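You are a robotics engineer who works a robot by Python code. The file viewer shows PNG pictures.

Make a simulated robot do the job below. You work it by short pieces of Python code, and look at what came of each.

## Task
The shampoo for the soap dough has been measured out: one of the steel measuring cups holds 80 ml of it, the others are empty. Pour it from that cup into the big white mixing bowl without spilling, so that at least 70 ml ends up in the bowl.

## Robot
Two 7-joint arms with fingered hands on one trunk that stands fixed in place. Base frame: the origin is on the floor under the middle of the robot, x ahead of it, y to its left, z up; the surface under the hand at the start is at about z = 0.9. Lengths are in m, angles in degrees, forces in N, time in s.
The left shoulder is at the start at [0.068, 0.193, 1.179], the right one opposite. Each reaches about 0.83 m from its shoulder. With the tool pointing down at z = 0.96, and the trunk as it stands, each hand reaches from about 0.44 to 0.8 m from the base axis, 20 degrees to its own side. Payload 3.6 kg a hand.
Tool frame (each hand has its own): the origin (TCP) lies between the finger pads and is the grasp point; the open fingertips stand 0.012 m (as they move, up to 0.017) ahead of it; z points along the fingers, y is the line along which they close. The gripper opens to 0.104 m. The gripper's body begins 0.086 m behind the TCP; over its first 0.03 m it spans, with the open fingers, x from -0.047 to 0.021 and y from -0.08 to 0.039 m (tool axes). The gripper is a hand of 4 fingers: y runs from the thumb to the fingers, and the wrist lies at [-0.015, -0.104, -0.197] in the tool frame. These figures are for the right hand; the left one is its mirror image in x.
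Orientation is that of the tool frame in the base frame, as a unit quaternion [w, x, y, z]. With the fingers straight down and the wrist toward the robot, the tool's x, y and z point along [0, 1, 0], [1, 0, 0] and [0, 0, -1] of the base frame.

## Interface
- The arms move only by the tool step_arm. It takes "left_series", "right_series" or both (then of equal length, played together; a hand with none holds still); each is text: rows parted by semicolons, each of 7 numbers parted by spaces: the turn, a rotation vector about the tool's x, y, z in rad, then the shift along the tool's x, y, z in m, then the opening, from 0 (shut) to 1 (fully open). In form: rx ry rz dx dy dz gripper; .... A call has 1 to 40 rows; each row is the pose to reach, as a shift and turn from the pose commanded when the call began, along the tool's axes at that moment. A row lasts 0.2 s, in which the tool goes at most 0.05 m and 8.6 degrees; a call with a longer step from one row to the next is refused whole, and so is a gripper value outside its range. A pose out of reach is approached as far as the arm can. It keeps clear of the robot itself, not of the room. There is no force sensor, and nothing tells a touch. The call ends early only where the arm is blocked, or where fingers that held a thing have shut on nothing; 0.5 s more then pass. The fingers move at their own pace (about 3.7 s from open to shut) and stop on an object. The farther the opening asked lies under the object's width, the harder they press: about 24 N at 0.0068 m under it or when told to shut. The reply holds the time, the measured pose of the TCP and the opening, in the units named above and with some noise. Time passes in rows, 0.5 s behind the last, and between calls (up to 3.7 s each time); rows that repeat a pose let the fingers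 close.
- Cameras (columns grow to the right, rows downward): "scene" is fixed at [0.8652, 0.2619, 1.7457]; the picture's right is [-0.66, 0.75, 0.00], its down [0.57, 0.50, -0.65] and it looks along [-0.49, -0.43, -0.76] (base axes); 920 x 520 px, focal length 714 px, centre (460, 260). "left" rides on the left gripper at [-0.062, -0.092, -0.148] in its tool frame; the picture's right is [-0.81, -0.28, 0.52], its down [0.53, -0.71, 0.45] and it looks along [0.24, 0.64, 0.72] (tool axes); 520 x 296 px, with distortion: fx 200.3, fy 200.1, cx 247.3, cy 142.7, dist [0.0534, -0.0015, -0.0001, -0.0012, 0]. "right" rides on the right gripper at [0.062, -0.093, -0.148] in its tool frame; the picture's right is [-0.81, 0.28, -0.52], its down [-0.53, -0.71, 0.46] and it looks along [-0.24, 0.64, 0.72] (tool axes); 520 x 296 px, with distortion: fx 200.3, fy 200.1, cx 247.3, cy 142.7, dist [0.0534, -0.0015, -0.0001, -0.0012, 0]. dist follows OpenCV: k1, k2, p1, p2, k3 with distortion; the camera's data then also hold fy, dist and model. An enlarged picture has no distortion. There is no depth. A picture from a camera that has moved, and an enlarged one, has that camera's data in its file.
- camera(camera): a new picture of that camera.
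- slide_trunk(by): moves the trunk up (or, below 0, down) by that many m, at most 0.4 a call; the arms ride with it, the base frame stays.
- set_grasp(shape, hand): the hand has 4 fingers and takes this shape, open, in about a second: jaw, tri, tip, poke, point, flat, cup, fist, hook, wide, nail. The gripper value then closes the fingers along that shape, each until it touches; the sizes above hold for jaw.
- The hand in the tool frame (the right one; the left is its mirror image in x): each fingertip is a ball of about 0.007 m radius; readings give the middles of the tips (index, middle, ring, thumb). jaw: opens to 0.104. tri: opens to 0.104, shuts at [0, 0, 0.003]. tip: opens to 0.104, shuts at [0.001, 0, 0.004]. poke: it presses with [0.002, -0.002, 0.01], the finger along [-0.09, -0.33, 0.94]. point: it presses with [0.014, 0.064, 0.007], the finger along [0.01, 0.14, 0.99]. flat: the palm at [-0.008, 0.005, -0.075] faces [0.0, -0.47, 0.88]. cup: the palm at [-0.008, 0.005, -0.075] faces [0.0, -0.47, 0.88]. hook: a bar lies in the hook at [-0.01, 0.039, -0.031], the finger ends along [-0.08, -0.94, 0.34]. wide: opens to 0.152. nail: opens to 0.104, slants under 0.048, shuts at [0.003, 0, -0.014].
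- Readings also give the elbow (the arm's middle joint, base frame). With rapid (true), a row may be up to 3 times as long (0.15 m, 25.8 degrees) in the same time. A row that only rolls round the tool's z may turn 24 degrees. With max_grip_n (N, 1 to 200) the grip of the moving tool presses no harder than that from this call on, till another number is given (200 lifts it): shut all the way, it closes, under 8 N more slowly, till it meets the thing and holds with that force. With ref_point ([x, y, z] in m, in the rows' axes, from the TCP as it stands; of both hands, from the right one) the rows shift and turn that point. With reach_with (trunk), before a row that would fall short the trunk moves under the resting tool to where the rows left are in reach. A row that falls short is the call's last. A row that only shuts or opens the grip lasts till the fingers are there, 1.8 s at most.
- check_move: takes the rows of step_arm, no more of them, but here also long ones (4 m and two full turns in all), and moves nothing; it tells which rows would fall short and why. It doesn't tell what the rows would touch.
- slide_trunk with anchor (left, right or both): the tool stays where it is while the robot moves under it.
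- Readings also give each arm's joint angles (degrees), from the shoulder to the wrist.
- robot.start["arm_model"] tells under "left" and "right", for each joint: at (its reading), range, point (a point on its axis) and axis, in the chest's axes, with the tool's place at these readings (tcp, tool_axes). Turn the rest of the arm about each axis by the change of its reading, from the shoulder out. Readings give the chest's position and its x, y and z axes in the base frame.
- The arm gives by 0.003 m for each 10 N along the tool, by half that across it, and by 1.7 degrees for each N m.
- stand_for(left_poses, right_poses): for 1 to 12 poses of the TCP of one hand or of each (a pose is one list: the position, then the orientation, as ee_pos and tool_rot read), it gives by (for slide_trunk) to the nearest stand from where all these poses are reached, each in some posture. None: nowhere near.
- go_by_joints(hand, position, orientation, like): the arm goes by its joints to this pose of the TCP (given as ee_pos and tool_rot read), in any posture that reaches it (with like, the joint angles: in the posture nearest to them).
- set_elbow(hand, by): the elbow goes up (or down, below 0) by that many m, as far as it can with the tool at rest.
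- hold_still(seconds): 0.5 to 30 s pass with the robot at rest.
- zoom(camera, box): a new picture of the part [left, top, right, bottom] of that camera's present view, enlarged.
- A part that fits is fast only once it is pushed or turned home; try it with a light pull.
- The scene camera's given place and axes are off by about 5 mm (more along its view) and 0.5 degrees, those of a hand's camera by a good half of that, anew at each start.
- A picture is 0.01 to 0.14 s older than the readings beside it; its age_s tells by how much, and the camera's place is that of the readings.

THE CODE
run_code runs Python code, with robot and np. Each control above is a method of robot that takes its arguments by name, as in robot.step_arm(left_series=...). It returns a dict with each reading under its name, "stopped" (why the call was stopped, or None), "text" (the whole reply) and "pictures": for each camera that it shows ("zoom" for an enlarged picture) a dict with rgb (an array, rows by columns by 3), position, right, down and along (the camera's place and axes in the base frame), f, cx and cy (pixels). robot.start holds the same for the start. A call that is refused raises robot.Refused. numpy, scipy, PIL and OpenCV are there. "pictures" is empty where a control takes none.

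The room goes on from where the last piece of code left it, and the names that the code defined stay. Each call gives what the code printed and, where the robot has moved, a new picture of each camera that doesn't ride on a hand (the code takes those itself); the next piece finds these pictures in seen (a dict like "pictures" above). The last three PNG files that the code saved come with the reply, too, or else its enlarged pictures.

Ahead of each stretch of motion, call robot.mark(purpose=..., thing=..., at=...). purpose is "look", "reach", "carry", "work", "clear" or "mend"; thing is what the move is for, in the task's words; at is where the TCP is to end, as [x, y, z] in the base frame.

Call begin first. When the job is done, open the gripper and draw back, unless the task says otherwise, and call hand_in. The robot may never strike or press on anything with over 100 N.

Request:
begin()

```text
The code runs in /workdir/runs/start0.
t: 0.0
left_ee_pos: [0.4752, 0.1659, 1.3253]
left_tool_rot: [0.0, 0.707, 0.708, -0.001]
left_gripper_width: 0.1034
left_shape: jaw
left_fingertips: [[-0.0059, 0.0576, 0.0032], [0.0112, 0.0588, 0.0046], [0.0282, 0.0606, 0.0004], [0.0002, -0.0593, 0.0022]]
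left_joint angles: [144.8, 38.2, -59.1, 92.6, 83.1, -115.2, 51.0]
left_elbow: [0.2939, 0.3641, 1.3123]
right_ee_pos: [0.3706, -0.1981, 1.2521]
right_tool_rot: [0.0, 0.707, 0.707, 0.0]
right_gripper_width: 0.1034
right_shape: jaw
right_fingertips: [[0.0054, 0.0583, 0.0028], [-0.0111, 0.0594, 0.0043], [-0.0279, 0.0591, 0.0006], [0.0007, -0.059, 0.0024]]
right_joint angles: [28.1, 127.0, 44.8, 123.6, -64.1, 76.2, -125.0]
right_elbow: [0.0874, -0.4318, 1.3852]
trunk travel left (down, up): [-0.412, 0.124]
chest position: [0.0494, 0.0007, 1.1886]
chest axes: [[0.889, 0.0003, -0.458], [-0.0004, 1.0, 0.0], [0.458, 0.0002, 0.889]]
at 0 s; pictures: scene
```

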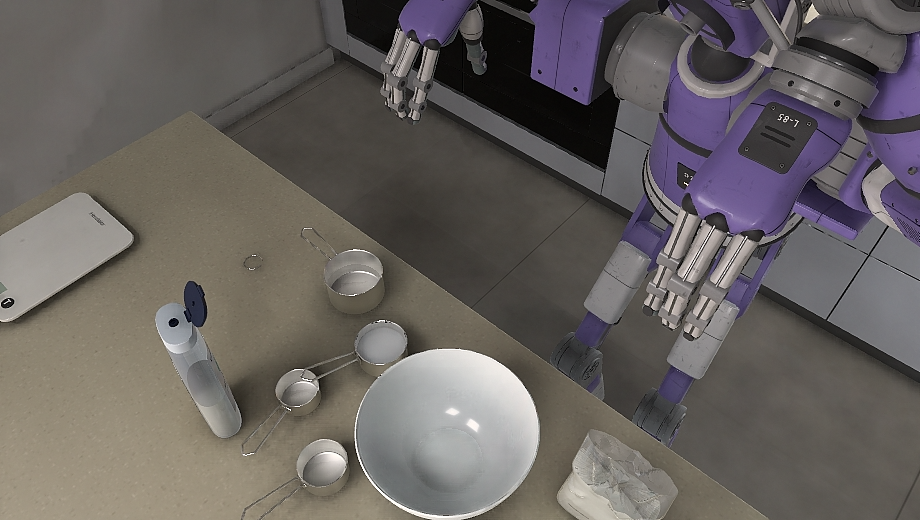

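```python
from PIL import Image
import json
print(robot.start.keys())
print(robot.start['arm_model'])
z=robot.zoom(camera='scene',box=[230,200,470,520])
Image.fromarray(z['pictures']['zoom']['rgb']).save('z1.png')
print({k:v for k,v in z['pictures']['zoom'].items() if k!='rgb'}, z['pictures']['zoom']['rgb'].shape)
for c in ['left','right']:
    r=robot.camera(camera=c)
    p=r['pictures'][c]
    print({k:v for k,v in p.items() if k!='rgb'})
    Image.fromarray(p['rgb']).resize((1040,592)).save(c+'.png')
```

```text
dict_keys(['stopped', 'text', 't', 'left_ee_pos', 'left_tool_rot', 'left_gripper_width', 'left_shape', 'left_fingertips', 'left_joint angles', 'left_elbow', 'right_ee_pos', 'right_tool_rot', 'right_gripper_width', 'right_shape', 'right_fingertips', 'right_joint angles', 'right_elbow', 'trunk travel left (down, up)', 'chest position', 'chest axes', 'pictures', 'arm_model'])
{'left': {'at': [144.78, 38.16, -59.08, 92.64, 83.06, -115.17, 51.02], 'range': [[-66.0, 170.0], [-23.0, 147.0], [-147.0, 147.0], [2.0, 144.0], [-164.0, 164.0], [-115.0, 115.0], [-172.0, 172.0]], 'point': [[0.02, 0.1246, 0.0], [0.02, 0.1926, 0.0], [0.0624, 0.2504, 0.0601], [0.1581, 0.3657, 0.2217], [0.1587, 0.3181, 0.3058], [0.1323, 0.1806, 0.4427], [0.1818, 0.1805, 0.4188]], 'axis': [[0.0, -1.0, 0.0], [-0.817, 0.0, 0.5767], [-0.4534, -0.6179, -0.6424], [0.884, -0.404, -0.2353], [0.1349, 0.7023, -0.699], [-0.3376, -0.6306, -0.6988], [-0.9005, 0.0003, 0.4348]], 'slides': [False, False, False, False, False, False, False], 'tcp': [0.3154, 0.1654, 0.3151], 'tool_axes': [[-0.0007, 1.0, -0.002], [0.8892, 0.0015, 0.4575], [0.4575, -0.0015, -0.8892]]}, 'right': {'at': [28.15, 126.97, 44.82, 123.63, -64.05, 76.2, -125.01], 'range': [[-66.0, 170.0], [-23.0, 147.0], [-147.0, 147.0], [2.0, 144.0], [-164.0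, 164.0], [-115.0, 115.0], [-172.0, 172.0]], 'point': [[0.02, -0.1246, 0.0], [0.02, -0.1926, 0.0], [-0.0066, -0.2674, 0.0496], [-0.058, -0.4295, 0.1897], [-0.017, -0.3688, 0.2527], [0.0724, -0.213, 0.3307], [0.122, -0.213, 0.3068]], 'axis': [[0.0, -1.0, 0.0], [-0.8817, 0.0, -0.4717], [-0.2837, -0.799, 0.5302], [-0.8889, 0.4265, 0.1672], [0.4567, 0.7954, 0.3984], [-0.3557, 0.5738, -0.7378], [0.9008, 0.0002, -0.4342]], 'slides': [False, False, False, False, False, False, False], 'tcp': [0.2556, -0.198, 0.2032], 'tool_axes': [[-0.0002, 1.0, 0.0001], [0.8889, 0.0002, 0.4582], [0.4582, 0.0001, -0.8889]]}}
{'position': array([0.8652, 0.2619, 1.7457]), 'right': array([-0.6639,  0.7478,  0.    ]), 'down': array([ 0.566 ,  0.5025, -0.6536]), 'along': array([-0.4887, -0.4339, -0.7569]), 'f': 1160.8, 'cx': 638.8, 'cy': 97.5, 'age_s': 0.035} (520, 920, 3)
{'position': array([0.3813, 0.1035, 1.4724]), 'right': array([-0.2752, -0.8103, -0.5175]), 'down': array([-0.7136,  0.5328, -0.4548]), 'along': array([ 0.6442,  0.2441, -0.7249]), 'f': 200.3, 'cx': 247.3, 'cy': 142.7, 'fy': 200.1, 'dist': array([ 0.0534, -0.0015, -0.0001, -0.0012,  0.    ]), 'model': 'radial', 'age_s': 0.019}
{'position': array([ 0.2792, -0.1356,  1.3995]), 'right': array([ 0.2744, -0.8104,  0.5176]), 'down': array([-0.7121, -0.5329, -0.457 ]), 'along': array([ 0.6462, -0.2432, -0.7234]), 'f': 200.3, 'cx': 247.3, 'cy': 142.7, 'fy': 200.1, 'dist': array([ 0.0534, -0.0015, -0.0001, -0.0012,  0.    ]), 'model': 'radial', 'age_s': 0.02}
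at 0 s; pictures: z1.png, left.png, right.png
```

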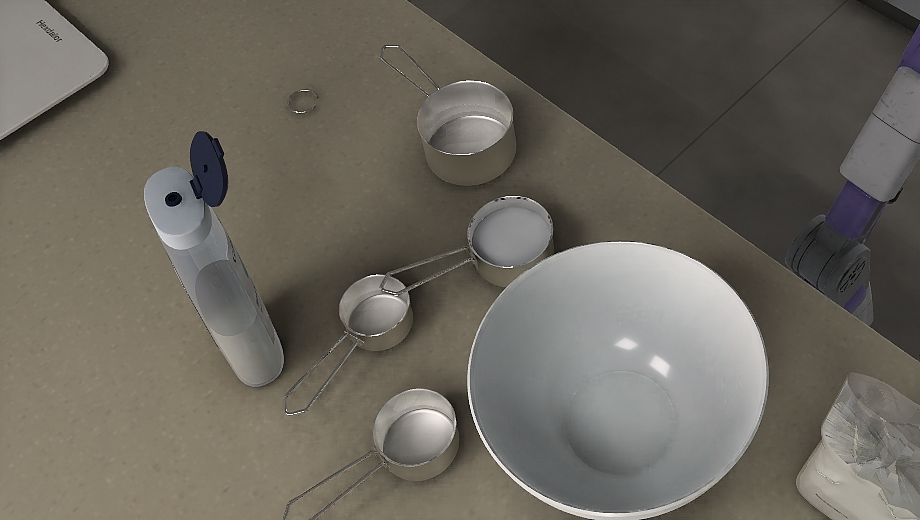

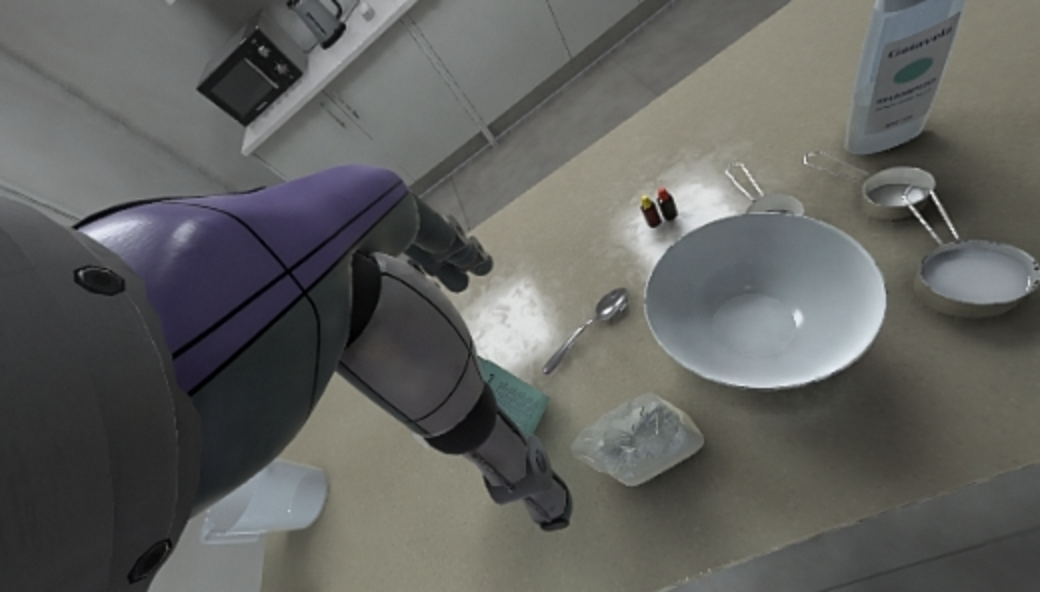

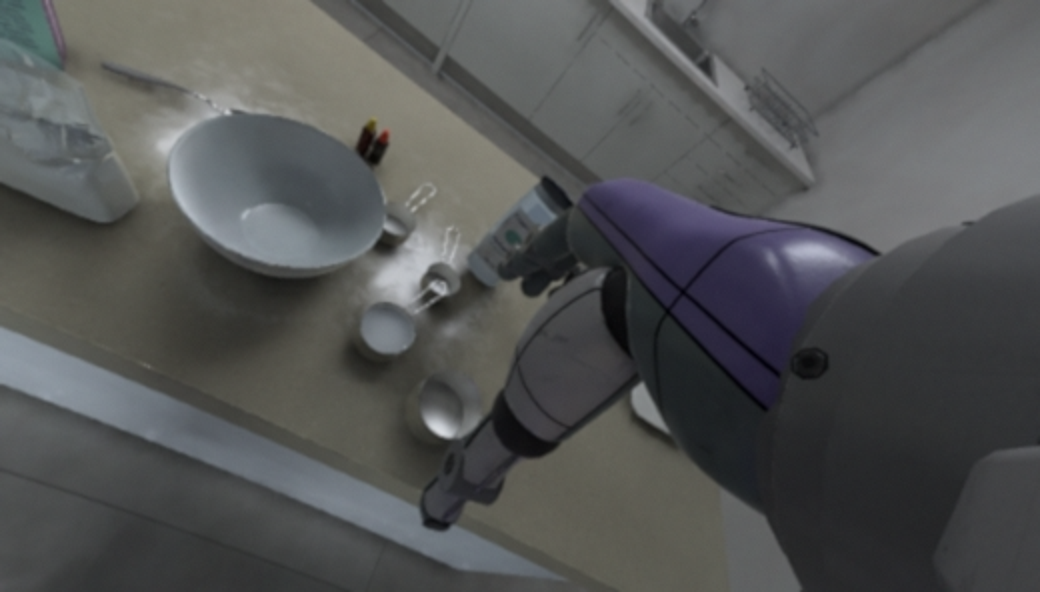

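```python
def zoom(cam,box,name):
    z=robot.zoom(camera=cam,box=box)['pictures']['zoom']
    Image.fromarray(z['rgb']).save(name)
    print({k:v for k,v in z.items() if k!='rgb'}, z['rgb'].shape)
    return z
zs=zoom('scene',[275,305,435,395],'zs.png')
zl=zoom('left',[420,75,520,170],'zl.png')
zr=zoom('right',[160,120,250,190],'zr.png')
```

```text
{'position': array([0.8652, 0.2619, 1.7457]), 'right': array([-0.6639,  0.7478,  0.    ]), 'down': array([ 0.566 ,  0.5025, -0.6536]), 'along': array([-0.4887, -0.4339, -0.7569]), 'f': 4107.5, 'cx': 1063.8, 'cy': -257.5, 'age_s': 0.035} (520, 920, 3)
{'position': array([0.3813, 0.1035, 1.4724]), 'right': array([-0.2752, -0.8103, -0.5175]), 'down': array([-0.7136,  0.5328, -0.4548]), 'along': array([ 0.6442,  0.2441, -0.7249]), 'f': 645.8, 'cx': -336.7, 'cy': 210.1, 'age_s': 0.019} (295, 520, 3)
{'position': array([ 0.2792, -0.1356,  1.3995]), 'right': array([ 0.2744, -0.8104,  0.5176]), 'down': array([-0.7121, -0.5329, -0.457 ]), 'along': array([ 0.6462, -0.2432, -0.7234]), 'f': 845.7, 'cx': 436.4, 'cy': 95.8, 'age_s': 0.02} (295, 520, 3)
at 0 s; pictures: zs.png, zl.png, zr.png
```

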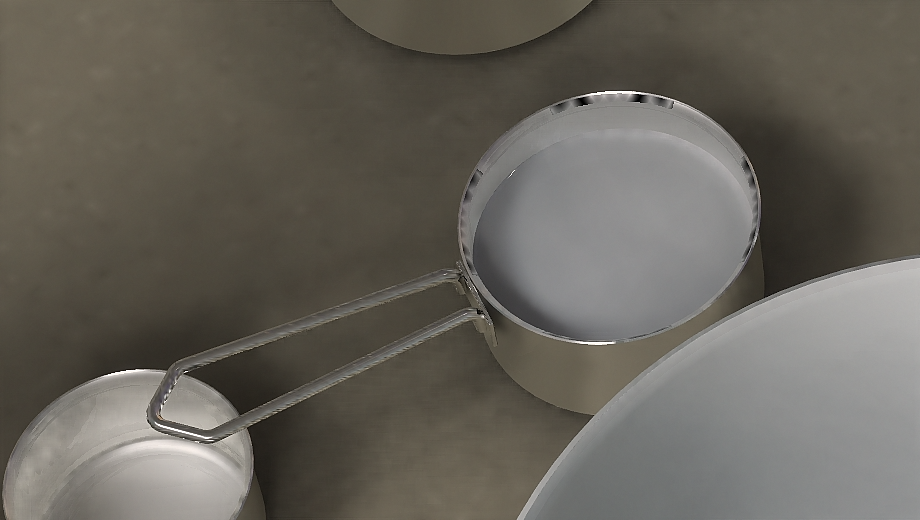

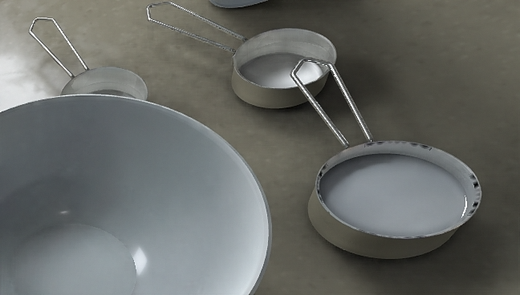

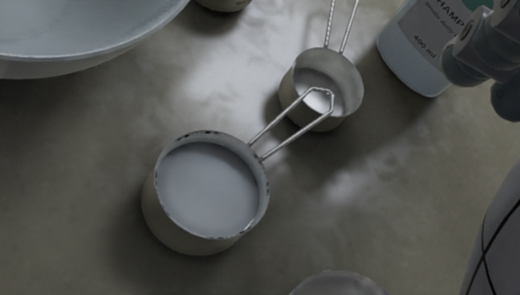

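```python
from scipy.optimize import least_squares
from scipy.spatial.transform import Rotation as Rot
def ray(p,u,v):
    if 'dist' in p and p.get('dist') is not None:
        import cv2
        K=np.array([[p['f'],0,p['cx']],[0,p['fy'],p['cy']],[0,0,1]])
        x,y=cv2.undistortPoints(np.array([[[u,v]]],float),K,np.array(p['dist']))[0,0]
    else:
        x,y=(u-p['cx'])/p['f'],(v-p['cy'])/p['f']
    d=p['right']*x+p['down']*y+p['along']
    return np.array(p['position']),d/np.linalg.norm(d)
def proj(p,X):
    X=np.atleast_2d(X)-p['position']
    c=np.stack([X@p['right'],X@p['down'],X@p['along']],1)
    if 'dist' in p and p.get('dist') is not None:
        import cv2
        K=np.array([[p['f'],0,p['cx']],[0,p['fy'],p['cy']],[0,0,1]])
        return cv2.projectPoints(c,np.zeros(3),np.zeros(3),K,np.array(p['dist']))[0][:,0]
    return np.stack([c[:,0]/c[:,2]*p['f']+p['cx'],c[:,1]/c[:,2]*p['f']+p['cy']],1)
def onz(p,u,v,z):
    o,d=ray(p,u,v); return o+d*(z-o[2])/d[2]
def tri(*obs):
    A=np.zeros((3,3));b=np.zeros(3);L=[]
    for p,u,v in obs:
        o,d=ray(p,u,v);M=np.eye(3)-np.outer(d,d);A+=M;b+=M@o;L.append((M,o))
    X=np.linalg.solve(A,b)
    return X.round(4),[round(np.linalg.norm(M@(X-o)),4) for M,o in L]
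print('handle tip',tri((zs,153,418),(zl,305,60),(zr,329,90)))
print('root a',tri((zs,452,273),(zl,371,140),(zr,261,160)))
print('root b',tri((zs,474,314),(zl,347,145),(zr,249,144)))
def fitc(obs,x0):
    def f(x):
        r=[]
        for p,pts in obs:
            for u,v in pts:
                P=onz(p,u,v,x[2]); r.append(np.hypot(*(P[:2]-x[:2]))-x[3])
        return r
    s=least_squares(f,x0); return s.x.round(4),np.abs(s.fun).max().round(4)
rs=[(615,91),(700,112),(750,162),(760,210),(730,280),(670,328),(600,344),(530,328),(475,280),(458,225),(480,162),(540,111)]
rl=[(390,140),(440,150),(472,171),(482,195),(463,223),(403,238),(345,224),(316,190),(328,162),(358,145)]
rr=[(200,130),(240,141),(265,170),(270,195),(252,227),(215,239),(175,222),(155,180),(167,146)]
print(fitc([(zs,rs),(zl,rl),(zr,rr)],[.5,-.1,.95,.035]))
for z in [.93,.94,.95]:
  for p,pts in [(zs,rs),(zl,rl),(zr,rr)]:
    P=np.array([onz(p,u,v,z) for u,v in pts])
    s=least_squares(lambda x:np.hypot(P[:,0]-x[0],P[:,1]-x[1])-x[2],[.5,-.1,.03]);print(z,s.x.round(4),np.abs(s.fun).max().round(4))
zb=zoom('scene',[340,335,560,520],'zb.png')
zbl=zoom('left',[310,90,460,205],'zbl.png')
zbr=zoom('right',[70,45,210,150],'zbr.png')
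```

```text
handle tip (array([ 0.6339, -0.2158,  0.9448]), [np.float64(0.0017), np.float64(0.0026), np.float64(0.0019)])
root a (array([ 0.562 , -0.197 ,  0.9411]), [np.float64(0.0006), np.float64(0.001), np.float64(0.0007)])
root b (array([ 0.5664, -0.1853,  0.9418]), [np.float64(0.0004), np.float64(0.0014), np.float64(0.0011)])
(array([ 0.5281, -0.1783,  0.9462,  0.0349]), np.float64(0.0018))
0.93 [ 0.5217 -0.1881  0.0359] 0.0007
0.93 [ 0.5309 -0.1861  0.036 ] 0.0005
0.93 [ 0.5384 -0.1797  0.0358] 0.0005
0.94 [ 0.526  -0.1826  0.0354] 0.0007
0.94 [ 0.5281 -0.1807  0.0354] 0.0005
0.94 [ 0.5329 -0.1787  0.035 ] 0.0005
0.95 [ 0.5302 -0.177   0.035 ] 0.0007
0.95 [ 0.5254 -0.1754  0.0347] 0.0005
0.95 [ 0.5274 -0.1778  0.0342] 0.0005
{'position': array([0.8652, 0.2619, 1.7457]), 'right': array([-0.6639,  0.7478,  0.    ]), 'down': array([ 0.566 ,  0.5025, -0.6536]), 'along': array([-0.4887, -0.4339, -0.7569]), 'f': 2007.9, 'cx': 488.1, 'cy': -210.8, 'age_s': 0.035} (520, 920, 3)
{'position': array([0.3813, 0.1035, 1.4724]), 'right': array([-0.2752, -0.8103, -0.5175]), 'down': array([-0.7136,  0.5328, -0.4548]), 'along': array([ 0.6442,  0.2441, -0.7249]), 'f': 518.2, 'cx': -82.8, 'cy': 135.3, 'age_s': 0.019} (295, 520, 3)
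{'position': array([ 0.2792, -0.1356,  1.3995]), 'right': array([ 0.2744, -0.8104,  0.5176]), 'down': array([-0.7121, -0.5329, -0.457 ]), 'along': array([ 0.6462, -0.2432, -0.7234]), 'f': 570.3, 'cx': 554.6, 'cy': 274.4, 'age_s': 0.02} (295, 520, 3)
at 0 s; pictures: zb.png, zbl.png, zbr.png
```

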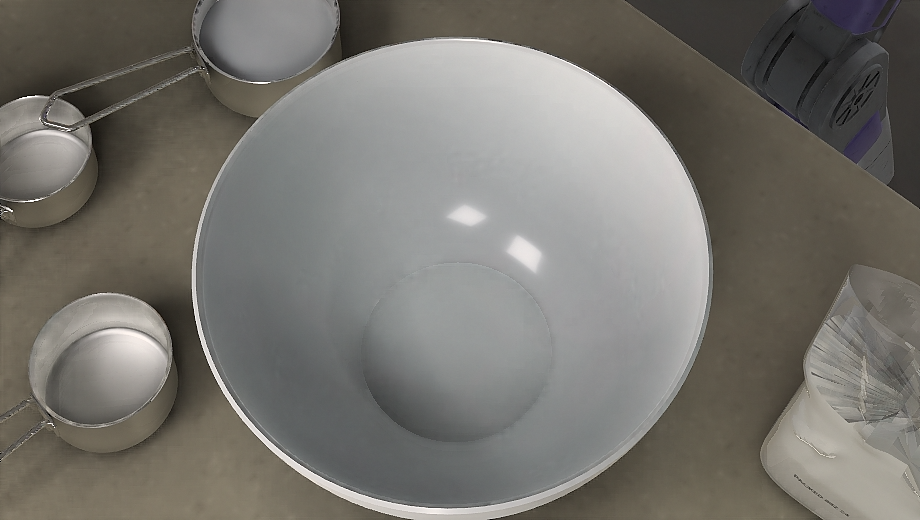

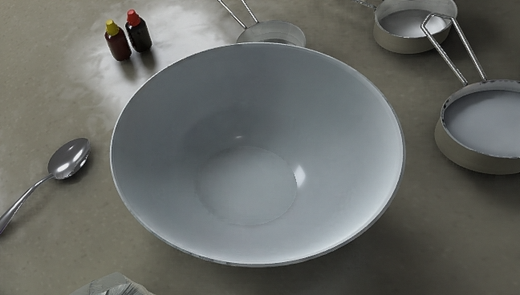

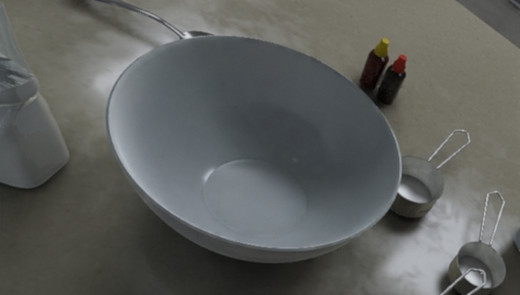

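```python
bs=[(455,38),(560,58),(650,119),(705,220),(710,290),(680,382),(600,465),(450,508),(330,480),(235,395),(197,280),(225,165),(300,85)]
bl=[(260,42),(330,57),(385,99),(405,155),(385,210),(330,249),(250,266),(170,243),(124,200),(110,150),(135,92),(190,55)]
br=[(215,35),(300,52),(360,91),(395,140),(401,175),(380,220),(330,245),(270,250),(200,230),(140,188),(107,120),(120,75),(165,45)]
print('bowl',fitc([(zb,bs),(zbl,bl),(zbr,br)],[.55,0,1,.1]))
print('bowl floor',fitc([(zb,[(460,262),(552,350),(460,441),(364,350)]),(zbl,[(245,146),(298,186),(245,226),(195,186)]),(zbr,[(245,159),(204,185),(307,205),(260,236)])],[.55,0,.91,.05]))
S=robot.start['pictures']['scene']; z1=z['pictures']['zoom'] if isinstance(z,dict) else None
z1=zoom('scene',[230,200,470,520],'z1.png')
print('cup bottom', [ (zz,[np.hypot(*(onz(p,u,v,zz)[:2]-[.5281,-.1783])).round(4) for p,u,v in [(zs,585,413),(zs,520,385),(zl,385,258),(zl,340,248),(zr,200,256),(zr,160,241)]]) for zz in [.895,.9,.905,.91]])
print('edge',[onz(S,u,v,.905).round(3) for u,v in [(190,112),(470,306),(770,519)]])
for nm,pts,zz in [('big',[(467,80),(514,115),(465,155),(417,120)],.955),('small',[(375,274),(410,300),(372,336),(339,308)],.935),('mid',[(416,389),(457,425),(415,466),(374,430)],.94)]:
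    P=np.array([onz(z1,u,v,zz) for u,v in pts])
    s=least_squares(lambda x:np.hypot(P[:,0]-x[0],P[:,1]-x[1])-x[2],[.5,-.1,.03]);print(nm,s.x.round(4))
print('big handle',onz(z1,385,46,.955))
print('bottle base',onz(z1,258,375,.905))
L0=robot.camera(camera='left')['pictures']['left'];R0=robot.camera(camera='right')['pictures']['right']
print('bottle top',tri((z1,173,199),(R0,277,99)))
zg=zoom('scene',[285,215,415,325],'zg.png')
zgr=zoom('right',[180,165,265,235],'zgr.png')
```

```text
bowl (array([ 0.5847, -0.0062,  1.0098,  0.1032]), np.float64(0.0023))
bowl floor (array([ 0.5844, -0.0057,  0.9234,  0.0415]), np.float64(0.002))
{'position': array([0.8652, 0.2619, 1.7457]), 'right': array([-0.6639,  0.7478,  0.    ]), 'down': array([ 0.566 ,  0.5025, -0.6536]), 'along': array([-0.4887, -0.4339, -0.7569]), 'f': 1160.8, 'cx': 638.8, 'cy': 97.5, 'age_s': 0.035} (520, 920, 3)
cup bottom [(0.895, [np.float64(0.0242), np.float64(0.0295), np.float64(0.0276), np.float64(0.0266), np.float64(0.0274), np.float64(0.0242)]), (0.9, [np.float64(0.0268), np.float64(0.0305), np.float64(0.0297), np.float64(0.0291), np.float64(0.0286), np.float64(0.0264)]), (0.905, [np.float64(0.0296), np.float64(0.0318), np.float64(0.0319), np.float64(0.0316), np.float64(0.03), np.float64(0.0287)]), (0.91, [np.float64(0.0323), np.float64(0.0334), np.float64(0.0341), np.float64(0.034), np.float64(0.0314), np.float64(0.0309)])]
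edge [array([ 0.385, -0.848,  0.905]), array([ 0.38 , -0.15 ,  0.905]), array([0.382, 0.324, 0.905])]
big [ 0.4733 -0.2915  0.0431]
small [ 0.6454 -0.2158  0.0283]
mid [ 0.6937 -0.1103  0.0303]
big handle [ 0.46474095 -0.4112569   0.955     ]
bottle base [ 0.7403582  -0.25283023  0.905     ]
bottle top (array([ 0.73  , -0.2712,  1.1097]), [np.float64(0.0046), np.float64(0.0046)])
{'position': array([0.8652, 0.2619, 1.7457]), 'right': array([-0.6639,  0.7478,  0.    ]), 'down': array([ 0.566 ,  0.5025, -0.6536]), 'along': array([-0.4887, -0.4339, -0.7569]), 'f': 3376.9, 'cx': 980.0, 'cy': 212.7, 'age_s': 0.035} (520, 920, 3)
{'position': array([ 0.2792, -0.1356,  1.3995]), 'right': array([ 0.2744, -0.8104,  0.5176]), 'down': array([-0.7121, -0.5329, -0.457 ]), 'along': array([ 0.6462, -0.2432, -0.7234]), 'f': 853.7, 'cx': 364.4, 'cy': -94.5, 'age_s': 0.02} (295, 520, 3)
at 0 s; pictures: z1.png, zg.png, zgr.png
```

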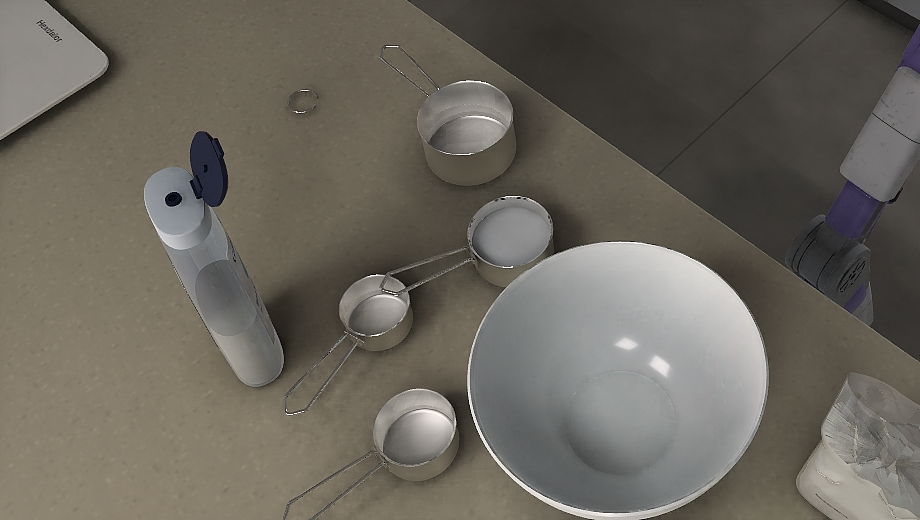

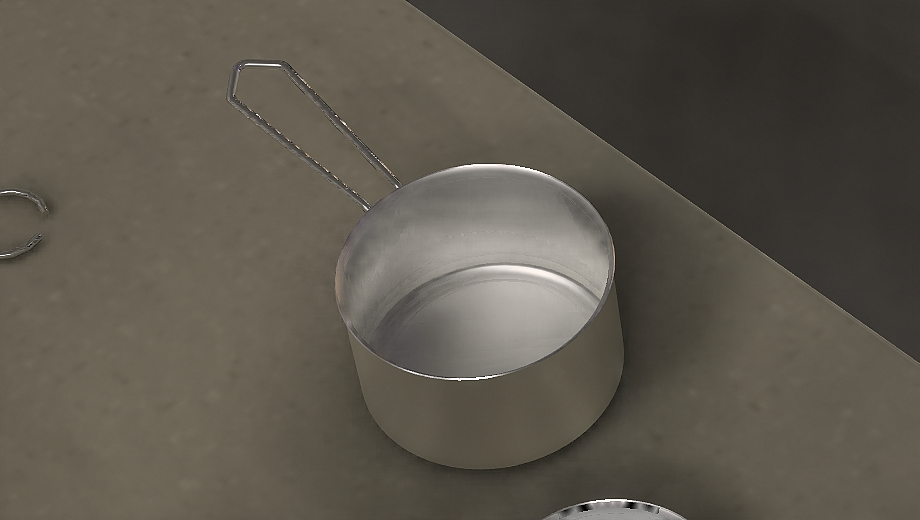

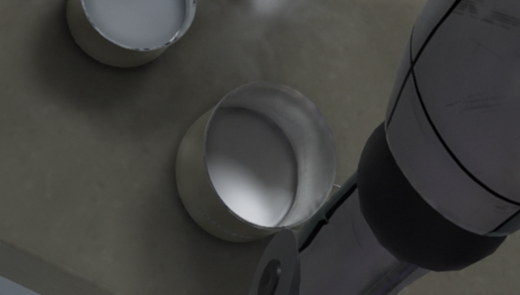

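```python
from PIL import ImageDraw
def circ(c,r,z,n=90):
    a=np.linspace(0,2*np.pi,n); return np.stack([c[0]+r*np.cos(a),c[1]+r*np.sin(a),np.full(n,z)],1)
def overlay(p,curves,name,s=1):
    im=Image.fromarray(p['rgb']); im=im.resize((im.width*s,im.height*s),Image.BICUBIC); d=ImageDraw.Draw(im)
    for X,col in curves:
        for u,v in proj(p,X)*s: d.ellipse([u-1,v-1,u+1,v+1],fill=col)
    im.save(name)
cs=[.5286,-.1791]
overlay(zs,[(circ(cs,.0351,.9462),'red'),(circ(cs,.033,.910),'lime'),(circ(cs,.033,.905),'blue'),(circ(cs,.0335,.934),'yellow')],'o1.png')
for zz in [.9,.905,.91,.915]:
    print(zz,[onz(R0,u/2,v/2,zz).round(4)[:2] for u,v in [(140,362),(410,497)]],[onz(L0,u/2,v/2,zz).round(4)[:2] for u,v in [(700,577),(850,523)]],[onz(zg,u,v,zz).round(4)[:2] for u,v in [(407,0),(919,361)]])
zh=zoom('scene',[350,0,560,130],'zh.png')
zh2=zoom('scene',[600,30,920,350],'zh2.png')
```

```text
0.9 [array([0.3923, 0.0034]), array([ 0.3816, -0.3003])] [array([0.3842, 0.1991]), array([0.3848, 0.0472])] [array([ 0.3787, -0.4381]), array([ 0.3788, -0.196 ])]
0.905 [array([0.3912, 0.002 ]), array([ 0.3806, -0.2987])] [array([0.3842, 0.1982]), array([0.3848, 0.0477])] [array([ 0.3816, -0.434 ]), array([ 0.3817, -0.1933])]
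0.91 [array([0.39  , 0.0006]), array([ 0.3796, -0.297 ])] [array([0.3842, 0.1974]), array([0.3847, 0.0481])] [array([ 0.3845, -0.4298]), array([ 0.3845, -0.1906])]
0.915 [array([ 0.3889, -0.0008]), array([ 0.3786, -0.2954])] [array([0.3841, 0.1966]), array([0.3847, 0.0486])] [array([ 0.3874, -0.4257]), array([ 0.3874, -0.1879])]
{'position': array([0.8652, 0.2619, 1.7457]), 'right': array([-0.6639,  0.7478,  0.    ]), 'down': array([ 0.566 ,  0.5025, -0.6536]), 'along': array([-0.4887, -0.4339, -0.7569]), 'f': 2857.4, 'cx': 480.0, 'cy': 1040.0, 'age_s': 0.035} (520, 920, 3)
{'position': array([0.8652, 0.2619, 1.7457]), 'right': array([-0.6639,  0.7478,  0.    ]), 'down': array([ 0.566 ,  0.5025, -0.6536]), 'along': array([-0.4887, -0.4339, -0.7569]), 'f': 1160.8, 'cx': 172.5, 'cy': 373.8, 'age_s': 0.035} (520, 920, 3)
at 0 s; pictures: o1.png, zh.png, zh2.png
```

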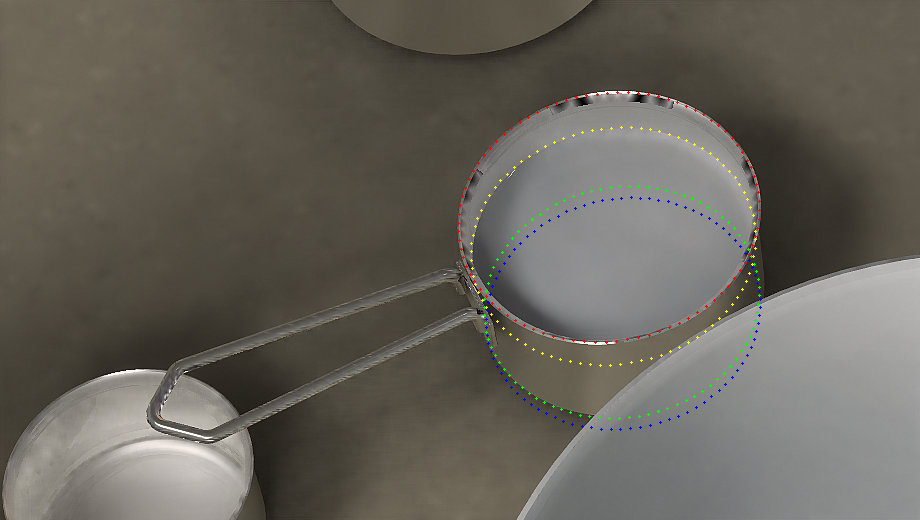

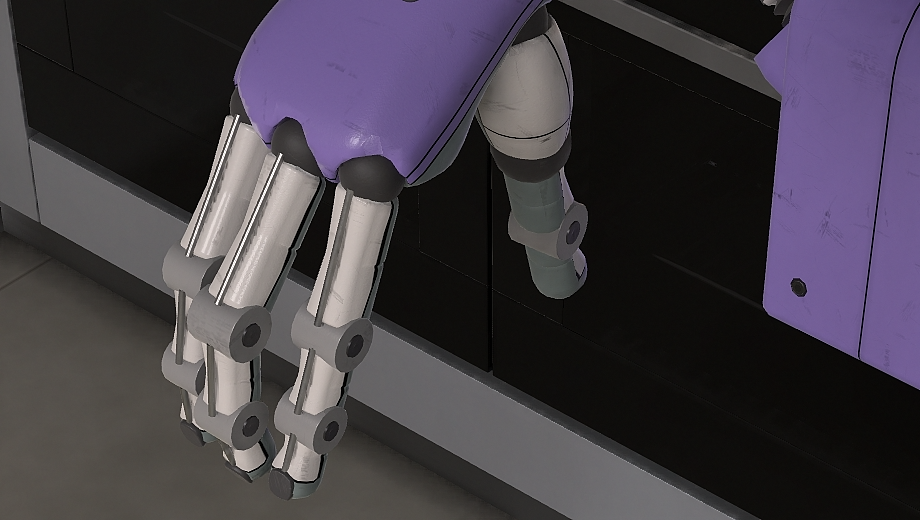

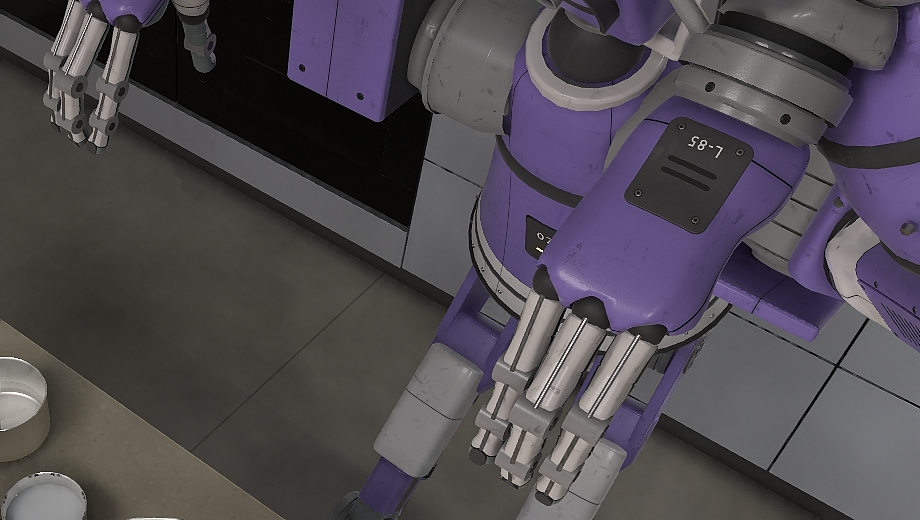

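```python
from scipy.spatial.transform import Slerp
def q2R(q): return Rot.from_quat([q[1],q[2],q[3],q[0]])
def R2q(R):
    q=R.as_quat(); return [float(q[3]),float(q[0]),float(q[1]),float(q[2])]
Rdown=Rot.from_matrix(np.array([[0,1,0],[1,0,0],[0,0,-1.]]).T)
def Rtool(h,a):  # h heading of tool y; a: slant of z toward tool +x (pour direction)
    return Rot.from_euler('z',h,degrees=True)*Rdown*Rot.from_euler('y',a,degrees=True)
print(Rtool(55,35).as_matrix().T.round(3))
am=robot.start['arm_model']['right']
CP=np.array(robot.start['chest position']);CA=np.array(robot.start['chest axes']).T
def fk(q):
    R=np.eye(3);t=np.zeros(3);pts=[]
    for i in range(7):
        p=np.array(am['point'][i]);a=np.array(am['axis'][i])
        pts.append(CP+CA@(R@p+t))
        Ri=Rot.from_rotvec(a/np.linalg.norm(a)*np.radians(q[i]-am['at'][i])).as_matrix()
        t=R@(p-Ri@p)+t;R=R@Ri
    return CP+CA@(R@np.array(am['tcp'])+t),CA@R@np.array(am['tool_axes']).T,pts
lo,hi=np.array(am['range']).T
def ik(p,R,q0,w=1e-4):
    def f(q):
        P,M,_=fk(q)
        return np.r_[(P-p)*10,(Rot.from_matrix(M)*R.inv()).as_rotvec()*2,(q-q0)*w]
    s=least_squares(f,np.clip(q0,lo+1.1,hi-1.1),bounds=(lo+1,hi-1));return s.x,np.abs(s.fun[:6]).max()
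cmdP=np.array([0.3706,-0.1981,1.2521]);cmdR=Rdown
def rows(poses,P0,R0):
    out=[]
    for p,R,g in poses:
        out.append(' '.join('%.5f'%x for x in np.r_[(R0.inv()*R).as_rotvec(),R0.inv().apply(np.array(p)-P0),g]))
    return '; '.join(out)
C=np.array([.5281,-.1783,.932]);B=np.array([.5847,-.0062,1.01])
def plan(h,a,hp):
    R=Rtool(h,a);d=Rtool(hp,0).apply([1,0,0])
    return [(C-R.apply([0,0,.12]),R,.9),(C,R,.9),(C+[0,0,.13],R,.9),(B-d*.03+[0,0,.05],Rtool(hp,a-10),.9),(B-d*.03+[0,0,.05],Rtool(hp,a-60),.9),(B-d*.01+[0,0,.06],Rtool(hp,a-120),.9)]
for h,a,hp in [(55,35,55),(55,35,70),(-60,35,30)]:
    P=plan(h,a,hp);print(h,a,hp)
    print(robot.check_move(right_series=rows(P,cmdP,cmdR))['text'])
    q=np.array(am['at']);pp,RR=cmdP,cmdR
    for p,R,g in P:
        sl=Slerp([0,1],Rot.concatenate([RR,R]))
        for s in np.linspace(0,1,7)[1:]: q,e=ik(pp+(p-pp)*s,sl(s),q)
        pp,RR=p,R;pts=fk(q)[2]
        print(q.round(0),round(e,3),'elbow',pts[3].round(3),'wrist',pts[5].round(3))
```

```text
[[-0.671  0.47   0.574]
 [ 0.574  0.819  0.   ]
 [-0.47   0.329 -0.819]]
55 35 55
right hand would fall short: row 1, 2, 3, 4, 5, 6 (row 1: joint 1, 7 at its end (1 is at the shoulder); short by 0.113 m and 23.0 degrees; another posture of the arm reaches the last pose; with reach_with the robot looks for a place from which the rows are in reach)
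right fingertips at the last pose, as now bent (base frame): [[0.628, 0.034, 1.063], [0.631, 0.034, 1.08], [0.629, 0.035, 1.098], [0.561, -0.061, 1.069]]
[ -65.  127.  103.   84.  -71.   71. -171.] 0.85 elbow [ 0.277 -0.425  1.178] wrist [ 0.537 -0.308  1.23 ]
[ -65.  123.   84.   99.  -75.   51. -171.] 0.674 elbow [ 0.26  -0.439  1.169] wrist [ 0.491 -0.269  1.131]
[ -65.  126.  107.   90.  -65.   75. -171.] 0.558 elbow [ 0.272 -0.429  1.18 ] wrist [ 0.515 -0.291  1.253]
[ -65.  146.  104.   81.  -78.   62. -171.] 0.458 elbow [ 0.342 -0.343  1.176] wrist [ 0.557 -0.159  1.236]
[ -55.  146.   90.  100. -114.   58. -169.] 0.105 elbow [ 0.34  -0.342  1.218] wrist [ 0.482 -0.091  1.238]
[ -57.  146.   82.  122. -163.   74. -171.] 0.459 elbow [ 0.341 -0.342  1.202] wrist [ 0.381 -0.057  1.17 ]
55 35 70
right hand would fall short: row 1, 2, 3, 4, 5, 6 (row 1: joint 1, 7 at its end (1 is at the shoulder); short by 0.113 m and 23.0 degrees; another posture of the arm reaches the last pose; with reach_with the robot looks for a place from which the rows are in reach)
right fingertips at the last pose, as now bent (base frame): [[0.616, 0.044, 1.063], [0.619, 0.044, 1.08], [0.617, 0.045, 1.098], [0.576, -0.066, 1.069]]
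[ -65.  127.  103.   84.  -71.   71. -171.] 0.85 elbow [ 0.277 -0.425  1.178] wrist [ 0.537 -0.308  1.23 ]
[ -65.  123.   84.   99.  -75.   51. -171.] 0.674 elbow [ 0.26  -0.439  1.169] wrist [ 0.491 -0.269  1.131]
[ -65.  126.  107.   90.  -65.   75. -171.] 0.558 elbow [ 0.272 -0.429  1.18 ] wrist [ 0.515 -0.291  1.253]
[ -65.  146.  105.   85.  -81.   62. -171.] 0.844 elbow [ 0.342 -0.343  1.176] wrist [ 0.542 -0.144  1.241]
[ -42.  146.   71.  102. -110.   39. -171.] 0.192 elbow [ 0.327 -0.343  1.267] wrist [ 0.476 -0.099  1.225]
[ -53.  146.   77.  121. -163.   64. -171.] 0.455 elbow [ 0.339 -0.343  1.219] wrist [ 0.388 -0.062  1.169]
-60 35 30
right hand would fall short: row 1, 5, 6 (row 1: joint 4 at its end (1 is at the shoulder); short by 0.091 m and 26.0 degrees; another posture of the arm reaches the last pose; with reach_with the robot looks for a place from which the rows are in reach)
right fingertips at the last pose, as now bent (base frame): [[0.641, 0.012, 1.063], [0.643, 0.011, 1.08], [0.642, 0.013, 1.098], [0.54, -0.046, 1.069]]
[  -7.  136.   28.  143. -130.   70.   -7.] 0.037 elbow [ 0.222 -0.397  1.359] wrist [ 0.314 -0.184  1.186]
[ -34.  146.   35.  128. -143.   72.    3.] 0.0 elbow [ 0.315 -0.352  1.286] wrist [ 0.367 -0.151  1.085]
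[ -13.  141.   40.  130. -121.   70.  -15.] 0.0 elbow [ 0.25  -0.373  1.359] wrist [ 0.367 -0.151  1.215]
[ -45.  145.   72.   81.  -59.   43. -166.] 0.0 elbow [ 0.33  -0.346  1.253] wrist [ 0.558 -0.168  1.232]
[ -54.  146.   90.  106. -125.   71. -142.] 0.24 elbow [ 0.339 -0.342  1.219] wrist [ 0.455 -0.077  1.236]
[ -59.  146.   84.  123. -163.   88. -165.] 0.748 elbow [ 0.342 -0.342  1.194] wrist [ 0.376 -0.056  1.17 ]
at 0 s; pictures: scene
```

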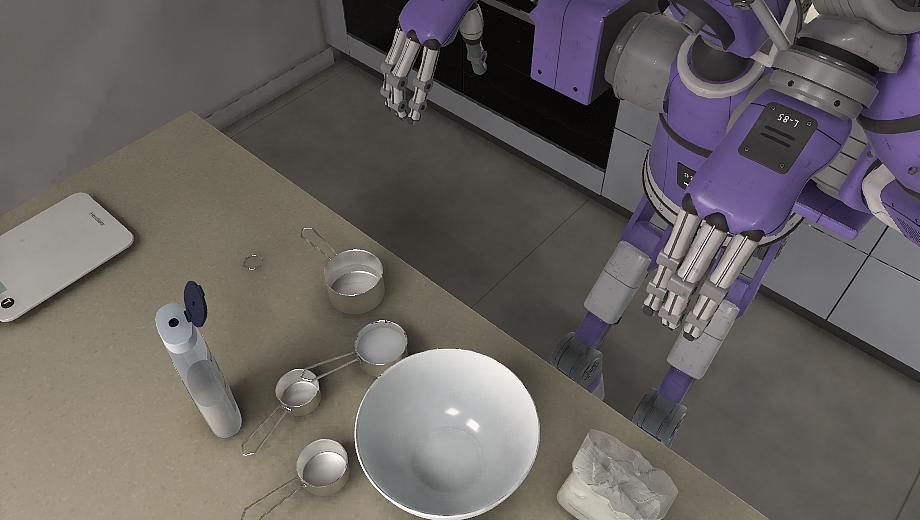

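```python
def rv(a,ang): return Rot.from_rotvec(np.multiply.outer(np.radians(ang),a)).as_matrix()
class Arm:
    def __init__(s,side):
        m=robot.start['arm_model'][side];s.m=m;s.lo,s.hi=np.array(m['range']).T
        R=np.eye(3);t=np.zeros(3);P=[];A=[]
        for i in range(7):
            p=np.array(m['point'][i]);a=np.array(m['axis'][i]);a/=np.linalg.norm(a)
            P.append(R@p+t);A.append(R@a);Ri=rv(a,-m['at'][i]);t=R@(p-Ri@p)+t;R=R@Ri
        s.P=np.array(P);s.A=np.array(A).round(2);s.tcp=R@np.array(m['tcp'])+t;s.T=R@np.array(m['tool_axes']).T
        s.w=s.T.T@(s.P[5]-s.tcp)
arms={k:Arm(k) for k in ['left','right']}
for k,a in arms.items(): print(k,a.P.round(4),a.A,a.T.round(3),a.w.round(4),sep='\n')
```

```text
left
[[ 0.02    0.1246  0.    ]
 [ 0.02    0.1926  0.    ]
 [ 0.02    0.1926 -0.0935]
 [ 0.0492  0.1926 -0.312 ]
 [ 0.0201  0.1927 -0.4041]
 [ 0.0201  0.1927 -0.5999]
 [ 0.0202  0.1926 -0.6549]]
[[ 0. -1.  0.]
 [ 1.  0.  0.]
 [-0. -0.  1.]
 [ 0. -1. -0.]
 [-0. -0.  1.]
 [ 0. -1.  0.]
 [-0.  0.  1.]]
[[-0.     0.799 -0.602]
 [ 1.     0.    -0.   ]
 [ 0.    -0.602 -0.799]]
[ 0.015  -0.1045 -0.1972]
right
[[ 0.02   -0.1246  0.    ]
 [ 0.02   -0.1926  0.    ]
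 [ 0.0199 -0.1926 -0.0936]
 [ 0.0492 -0.1925 -0.312 ]
 [ 0.02   -0.1925 -0.4041]
 [ 0.02   -0.1925 -0.5999]
 [ 0.02   -0.1925 -0.655 ]]
[[ 0. -1.  0.]
 [-1.  0.  0.]
 [-0.  0. -1.]
 [-0. -1. -0.]
 [-0.  0. -1.]
 [ 0. -1. -0.]
 [-0.  0. -1.]]
[[-0.     0.799 -0.602]
 [ 1.     0.     0.   ]
 [ 0.    -0.602 -0.799]]
[-0.015  -0.1044 -0.1973]
at 0 s; pictures: none, as the robot has not moved
```

```python
import warnings;warnings.filterwarnings('ignore')
A=arms['right'];SH=np.array([.02,-.1926,0]);E0=np.array([.0292,0,-.312]);F0=np.array([-.0292,0,-.288])
q4s=np.linspace(12,170,400);W4=np.array([E0+rv(np.array([0,-1,0]),q)@F0 for q in q4s]);D4=np.linalg.norm(W4,axis=1)
SW=np.arange(-180,180,4.)
My=np.diag([1,-1,1.]);Mx=np.diag([-1,1,1.])
def allik(p,R,side='right',cp=None,ca=None):
    cp=CP if cp is None else cp; ca=CA if ca is None else ca
    M=R.as_matrix();p=np.array(p)
    if side=='left': M=My@M@Mx;p=My@p
    w=ca.T@(p+M@A.w-cp)-SH;d=np.linalg.norm(w)
    if d>D4[0] or d<D4[-1]: return np.zeros((2,len(SW),7)),np.full((2,len(SW)),-99.),np.zeros((len(SW),3))
    q4=np.interp(-d,-D4,q4s);R4=rv(np.array([0,-1,0]),q4);w0=E0+R4@F0;u0=w0/np.linalg.norm(w0)
    e0=E0-u0*(E0@u0);e0/=np.linalg.norm(e0);u=w/d
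    dn=ca.T@np.array([0,0,-1.]);e=dn-u*(dn@u);e/=np.linalg.norm(e)
    R3=rv(-u,SW)@np.stack([u,e,np.cross(u,e)],1)@np.stack([u0,e0,np.cross(u0,e0)],1).T
    a=-Rot.from_matrix(R3).as_euler('YXZ',degrees=True)
    wr=lambda x:(x+180)%360-180
    a2=np.stack([wr(a[:,0]+180),wr(180-a[:,1]),wr(a[:,2]+180)],1)
    Rw=np.transpose(R3@R4,(0,2,1))@(ca.T@M@A.T.T)
    b=-Rot.from_matrix(Rw).as_euler('ZYZ',degrees=True)
    b2=np.stack([wr(b[:,0]+180),-b[:,1],wr(b[:,2]+180)],1)
    Q=np.array([np.c_[x,np.full(len(SW),q4),y] for x in (a,a2) for y in (b2,b)])
    el=cp+(SH+R3@E0)@ca.T
    mg=np.minimum(Q-lo,hi-Q).min(2)
    return Q,mg,el
def allik4(p,R,side='right',**k):
    Q,mg,el=allik(p,R,side,**k)
    if len(Q)==2: Q=np.r_[Q,Q];mg=np.r_[mg,mg]
    return Q,mg,el
Q,mg,el=allik4(cmdP,cmdR)
i=np.unravel_index(np.abs(Q-am['at']).sum(2).argmin(),mg.shape);print(i,SW[i[1]],Q[i].round(1),el[i[1]])
def dense(P,step=10,ds=.04):
    out=[P[0][:2]]
    for a,b in zip(P[:-1],P[1:]):
        n=int(max(np.degrees((a[1].inv()*b[1]).magnitude())/step,np.linalg.norm(b[0]-a[0])/ds))+1
        sl=Slerp([0,1],Rot.concatenate([a[1],b[1]]))
        out+=[(a[0]+(b[0]-a[0])*s,sl(s)) for s in np.linspace(0,1,n+1)[1:]]
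    return out
def best(P,side='right',**k):
    V=None;hist=[]
    for p,R in P:
        Q,mg,el=allik4(p,R,side,**k)
        bad=(el[:,1]>-.2)&(el[:,0]<.25)|((el[:,2]<.99)&(el[:,0]>.3))|(SW<-10)
        mg=np.where(bad[None],-50,mg)
        if V is None: V=mg;arg=None
        else:
            c=np.array([np.where(np.abs(np.roll(Qp,s,1)-Q).max(2)<28,np.roll(V,s,1),-99)-abs(s)*1e-3 for s in range(-3,4)])
            arg=c.argmax(0)-3;V=np.minimum(c.max(0),mg)
        Qp=Q;hist.append((Q,arg,el))
    return V,hist
def trace(V,hist,b):
    j=V[b].argmax();out=[]
    for Q,arg,el in hist[::-1]:
        out.append(np.r_[Q[b,j],SW[j]])
        if arg is not None:j=(j-arg[b,j])%len(SW)
    return np.array(out[::-1])
def plan2(h,a,hp,sg,T=120):
    R=Rtool(h,sg*a);d=sg*Rtool(hp,0).apply([1,0,0])
    return [(C-R.apply([0,0,.08]),R),(C,R),(C+[0,0,.12],R),(B-d*.03+[0,0,.05],Rtool(hp,sg*a)),(B-d*.03+[0,0,.05],Rtool(hp,sg*(a-60))),(B-d*.01+[0,0,.06],Rtool(hp,sg*(a-T)))]
res=[]
for side in ['right','left']:
  for sg in [1,-1]:
    for h in [-140,-120,-100,-80,-60,20,35,50,70,90,110]:
      for dh in range(-120,121,30):
        V,hist=best(dense(plan2(h,35,h+dh,sg)),side)
        res.append((V.max().round(1),side,sg,h,h+dh,V.max(1).round(0)))
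res.sort(key=lambda r:-r[0])
for r in res[:70]:print(r)
```

```text
(np.int64(2), np.int64(73)) 112.0 [  29.6  127.9   42.6  123.5  -63.3   74.9 -125.8] [ 0.08020136 -0.42602384  1.38731573]
(np.float64(33.8), 'left', 1, -100, -40, array([-50.,  34., -50., -22.]))
(np.float64(31.5), 'left', 1, -120, -30, array([-50.,  31., -50., -23.]))
(np.float64(26.4), 'left', 1, -140, -20, array([-50.,  26., -50., -28.]))
(np.float64(26.4), 'left', 1, -80, -20, array([ 19.,  26., -28., -28.]))
(np.float64(25.3), 'right', -1, 110, 20, array([-50.,  25., -50., -26.]))
(np.float64(21.7), 'right', 1, 20, 50, array([-50.,  22., -50., -16.]))
(np.float64(21.7), 'right', 1, 50, 50, array([-50.,  22., -50., -16.]))
(np.float64(21.2), 'left', 1, -100, -10, array([-50.,  21., -50., -50.]))
(np.float64(20.1), 'left', -1, 35, -55, array([-99.,  20., -99., -99.]))
(np.float64(19.9), 'right', -1, 20, 20, array([ 20.,  20., -26., -26.]))
(np.float64(18.5), 'right', -1, 90, 30, array([-50.,  18., -50., -21.]))
(np.float64(17.9), 'right', -1, 90, 0, array([-50.,  18., -50., -50.]))
(np.float64(17.4), 'left', -1, 20, -40, array([ -3.,  17., -28., -28.]))
(np.float64(16.6), 'left', -1, -60, -60, array([-50.,  17., -50., -50.]))
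(np.float64(16.4), 'left', 1, -60, -30, array([ 12.,  16., -50., -50.]))
(np.float64(16.3), 'right', 1, 35, 35, array([-50.,  16., -50., -26.]))
(np.float64(16.0), 'left', 1, -120, 0, array([-50.,  16., -50., -50.]))
(np.float64(16.0), 'left', 1, -60, 0, array([ 16.,  16., -50., -50.]))
(np.float64(12.5), 'right', -1, 35, 5, array([ 13.,  13., -50., -50.]))
(np.float64(12.5), 'right', -1, 35, 35, array([  8.,  13., -20., -18.]))
(np.float64(12.4), 'right', -1, 20, -10, array([ 12.,  12., -99., -50.]))
(np.float64(12.4), 'right', -1, 110, -10, array([-99.,  12., -99., -50.]))
(np.float64(12.4), 'left', -1, -60, -30, array([-50.,  12., -50., -50.]))
(np.float64(10.7), 'left', 1, -80, 10, array([ 11.,  11., -99., -50.]))
(np.float64(10.2), 'left', -1, 35, -25, array([ 10.,  10., -99., -99.]))
(np.float64(10.1), 'right', -1, 70, 10, array([ -9.,  10., -31., -31.]))
(np.float64(10.1), 'right', -1, 70, 40, array([ -9.,  10., -20., -15.]))
(np.float64(9.6), 'right', 1, -100, 20, array([ 10., -21., -99., -50.]))
(np.float64(9.6), 'right', 1, 20, 20, array([  3.,  10., -50., -50.]))
(np.float64(9.6), 'right', 1, 50, 20, array([-50.,  10., -50., -50.]))
(np.float64(9.3), 'right', -1, -60, 0, array([  9.,   9., -99., -50.]))
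(np.float64(9.3), 'right', -1, -60, 30, array([  9.,   9., -26., -26.]))
(np.float64(8.7), 'right', -1, 50, -10, array([  9.,   9., -99., -50.]))
(np.float64(8.7), 'right', -1, 50, 20, array([  9.,   9., -26., -26.]))
(np.float64(8.4), 'left', -1, 50, -40, array([ -3.,   8., -99., -50.]))
(np.float64(6.6), 'right', -1, 70, -20, array([ -9.,   7., -99., -50.]))
(np.float64(4.9), 'right', 1, -80, 10, array([  5.,  -3., -99., -50.]))
(np.float64(4.3), 'right', 1, -60, 30, array([  4.,   4., -29., -29.]))
(np.float64(4.1), 'left', -1, 20, -10, array([  4.,   4., -50., -50.]))
(np.float64(4.1), 'left', -1, 50, -10, array([  4.,   4., -99., -99.]))
(np.float64(3.4), 'left', 1, -100, 20, array([-99.,   3., -99., -50.]))
(np.float64(3.3), 'right', 1, 35, 5, array([-50.,   3., -50., -50.]))
(np.float64(2.0), 'left', -1, 70, -20, array([  2.,  -3., -99., -50.]))
(np.float64(1.1), 'right', 1, -60, 0, array([  1.,   1., -50., -50.]))
(np.float64(0.8), 'right', 1, -120, 0, array([  1., -17., -99., -50.]))
(np.float64(0.5), 'left', -1, -60, 0, array([-50.,   1., -50., -50.]))
(np.float64(-2.3), 'left', -1, 35, 5, array([ -3.,  -2., -99., -50.]))
(np.float64(-2.5), 'right', 1, -80, 40, array([ -4.,  -3., -24., -22.]))
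(np.float64(-3.3), 'left', -1, 70, -50, array([-99.,  -3., -99., -50.]))
(np.float64(-3.8), 'right', 1, -100, -10, array([ -4., -21., -99., -50.]))
(np.float64(-3.8), 'right', 1, 20, -10, array([ -4.,  -4., -50., -50.]))
(np.float64(-3.8), 'right', 1, 50, -10, array([-50.,  -4., -50., -50.]))
(np.float64(-13.4), 'left', -1, 90, -30, array([-13., -13., -99., -50.]))
(np.float64(-13.4), 'left', -1, 90, 0, array([-13., -13., -99., -50.]))
(np.float64(-50.0), 'right', 1, 110, 200, array([-50., -50., -50., -50.]))
(np.float64(-50.0), 'right', -1, -140, -170, array([-50., -50., -50., -50.]))
(np.float64(-50.0), 'right', -1, -140, -140, array([-50., -50., -50., -50.]))
(np.float64(-50.0), 'right', -1, -120, -180, array([-50., -50., -50., -50.]))
(np.float64(-50.0), 'right', -1, -120, -150, array([-50., -50., -50., -50.]))
(np.float64(-50.0), 'left', 1, 20, 140, array([-50., -50., -50., -50.]))
(np.float64(-50.0), 'left', 1, 35, 155, array([-50., -50., -50., -50.]))
(np.float64(-50.0), 'left', 1, 50, 140, array([-50., -50., -50., -50.]))
(np.float64(-50.0), 'left', 1, 50, 170, array([-50., -50., -50., -50.]))
(np.float64(-50.0), 'left', 1, 70, 160, array([-50., -50., -50., -50.]))
(np.float64(-50.0), 'left', 1, 90, 150, array([-50., -50., -50., -50.]))
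(np.float64(-50.0), 'left', 1, 90, 180, array([-50., -50., -50., -50.]))
(np.float64(-50.0), 'left', 1, 110, 140, array([-50., -50., -50., -50.]))
(np.float64(-50.0), 'left', 1, 110, 170, array([-50., -50., -50., -50.]))
(np.float64(-50.0), 'left', -1, -140, -200, array([-50., -50., -50., -50.]))
(np.float64(-50.0), 'left', -1, -120, -210, array([-50., -50., -50., -50.]))
at 0 s; pictures: none, as the robot has not moved
```

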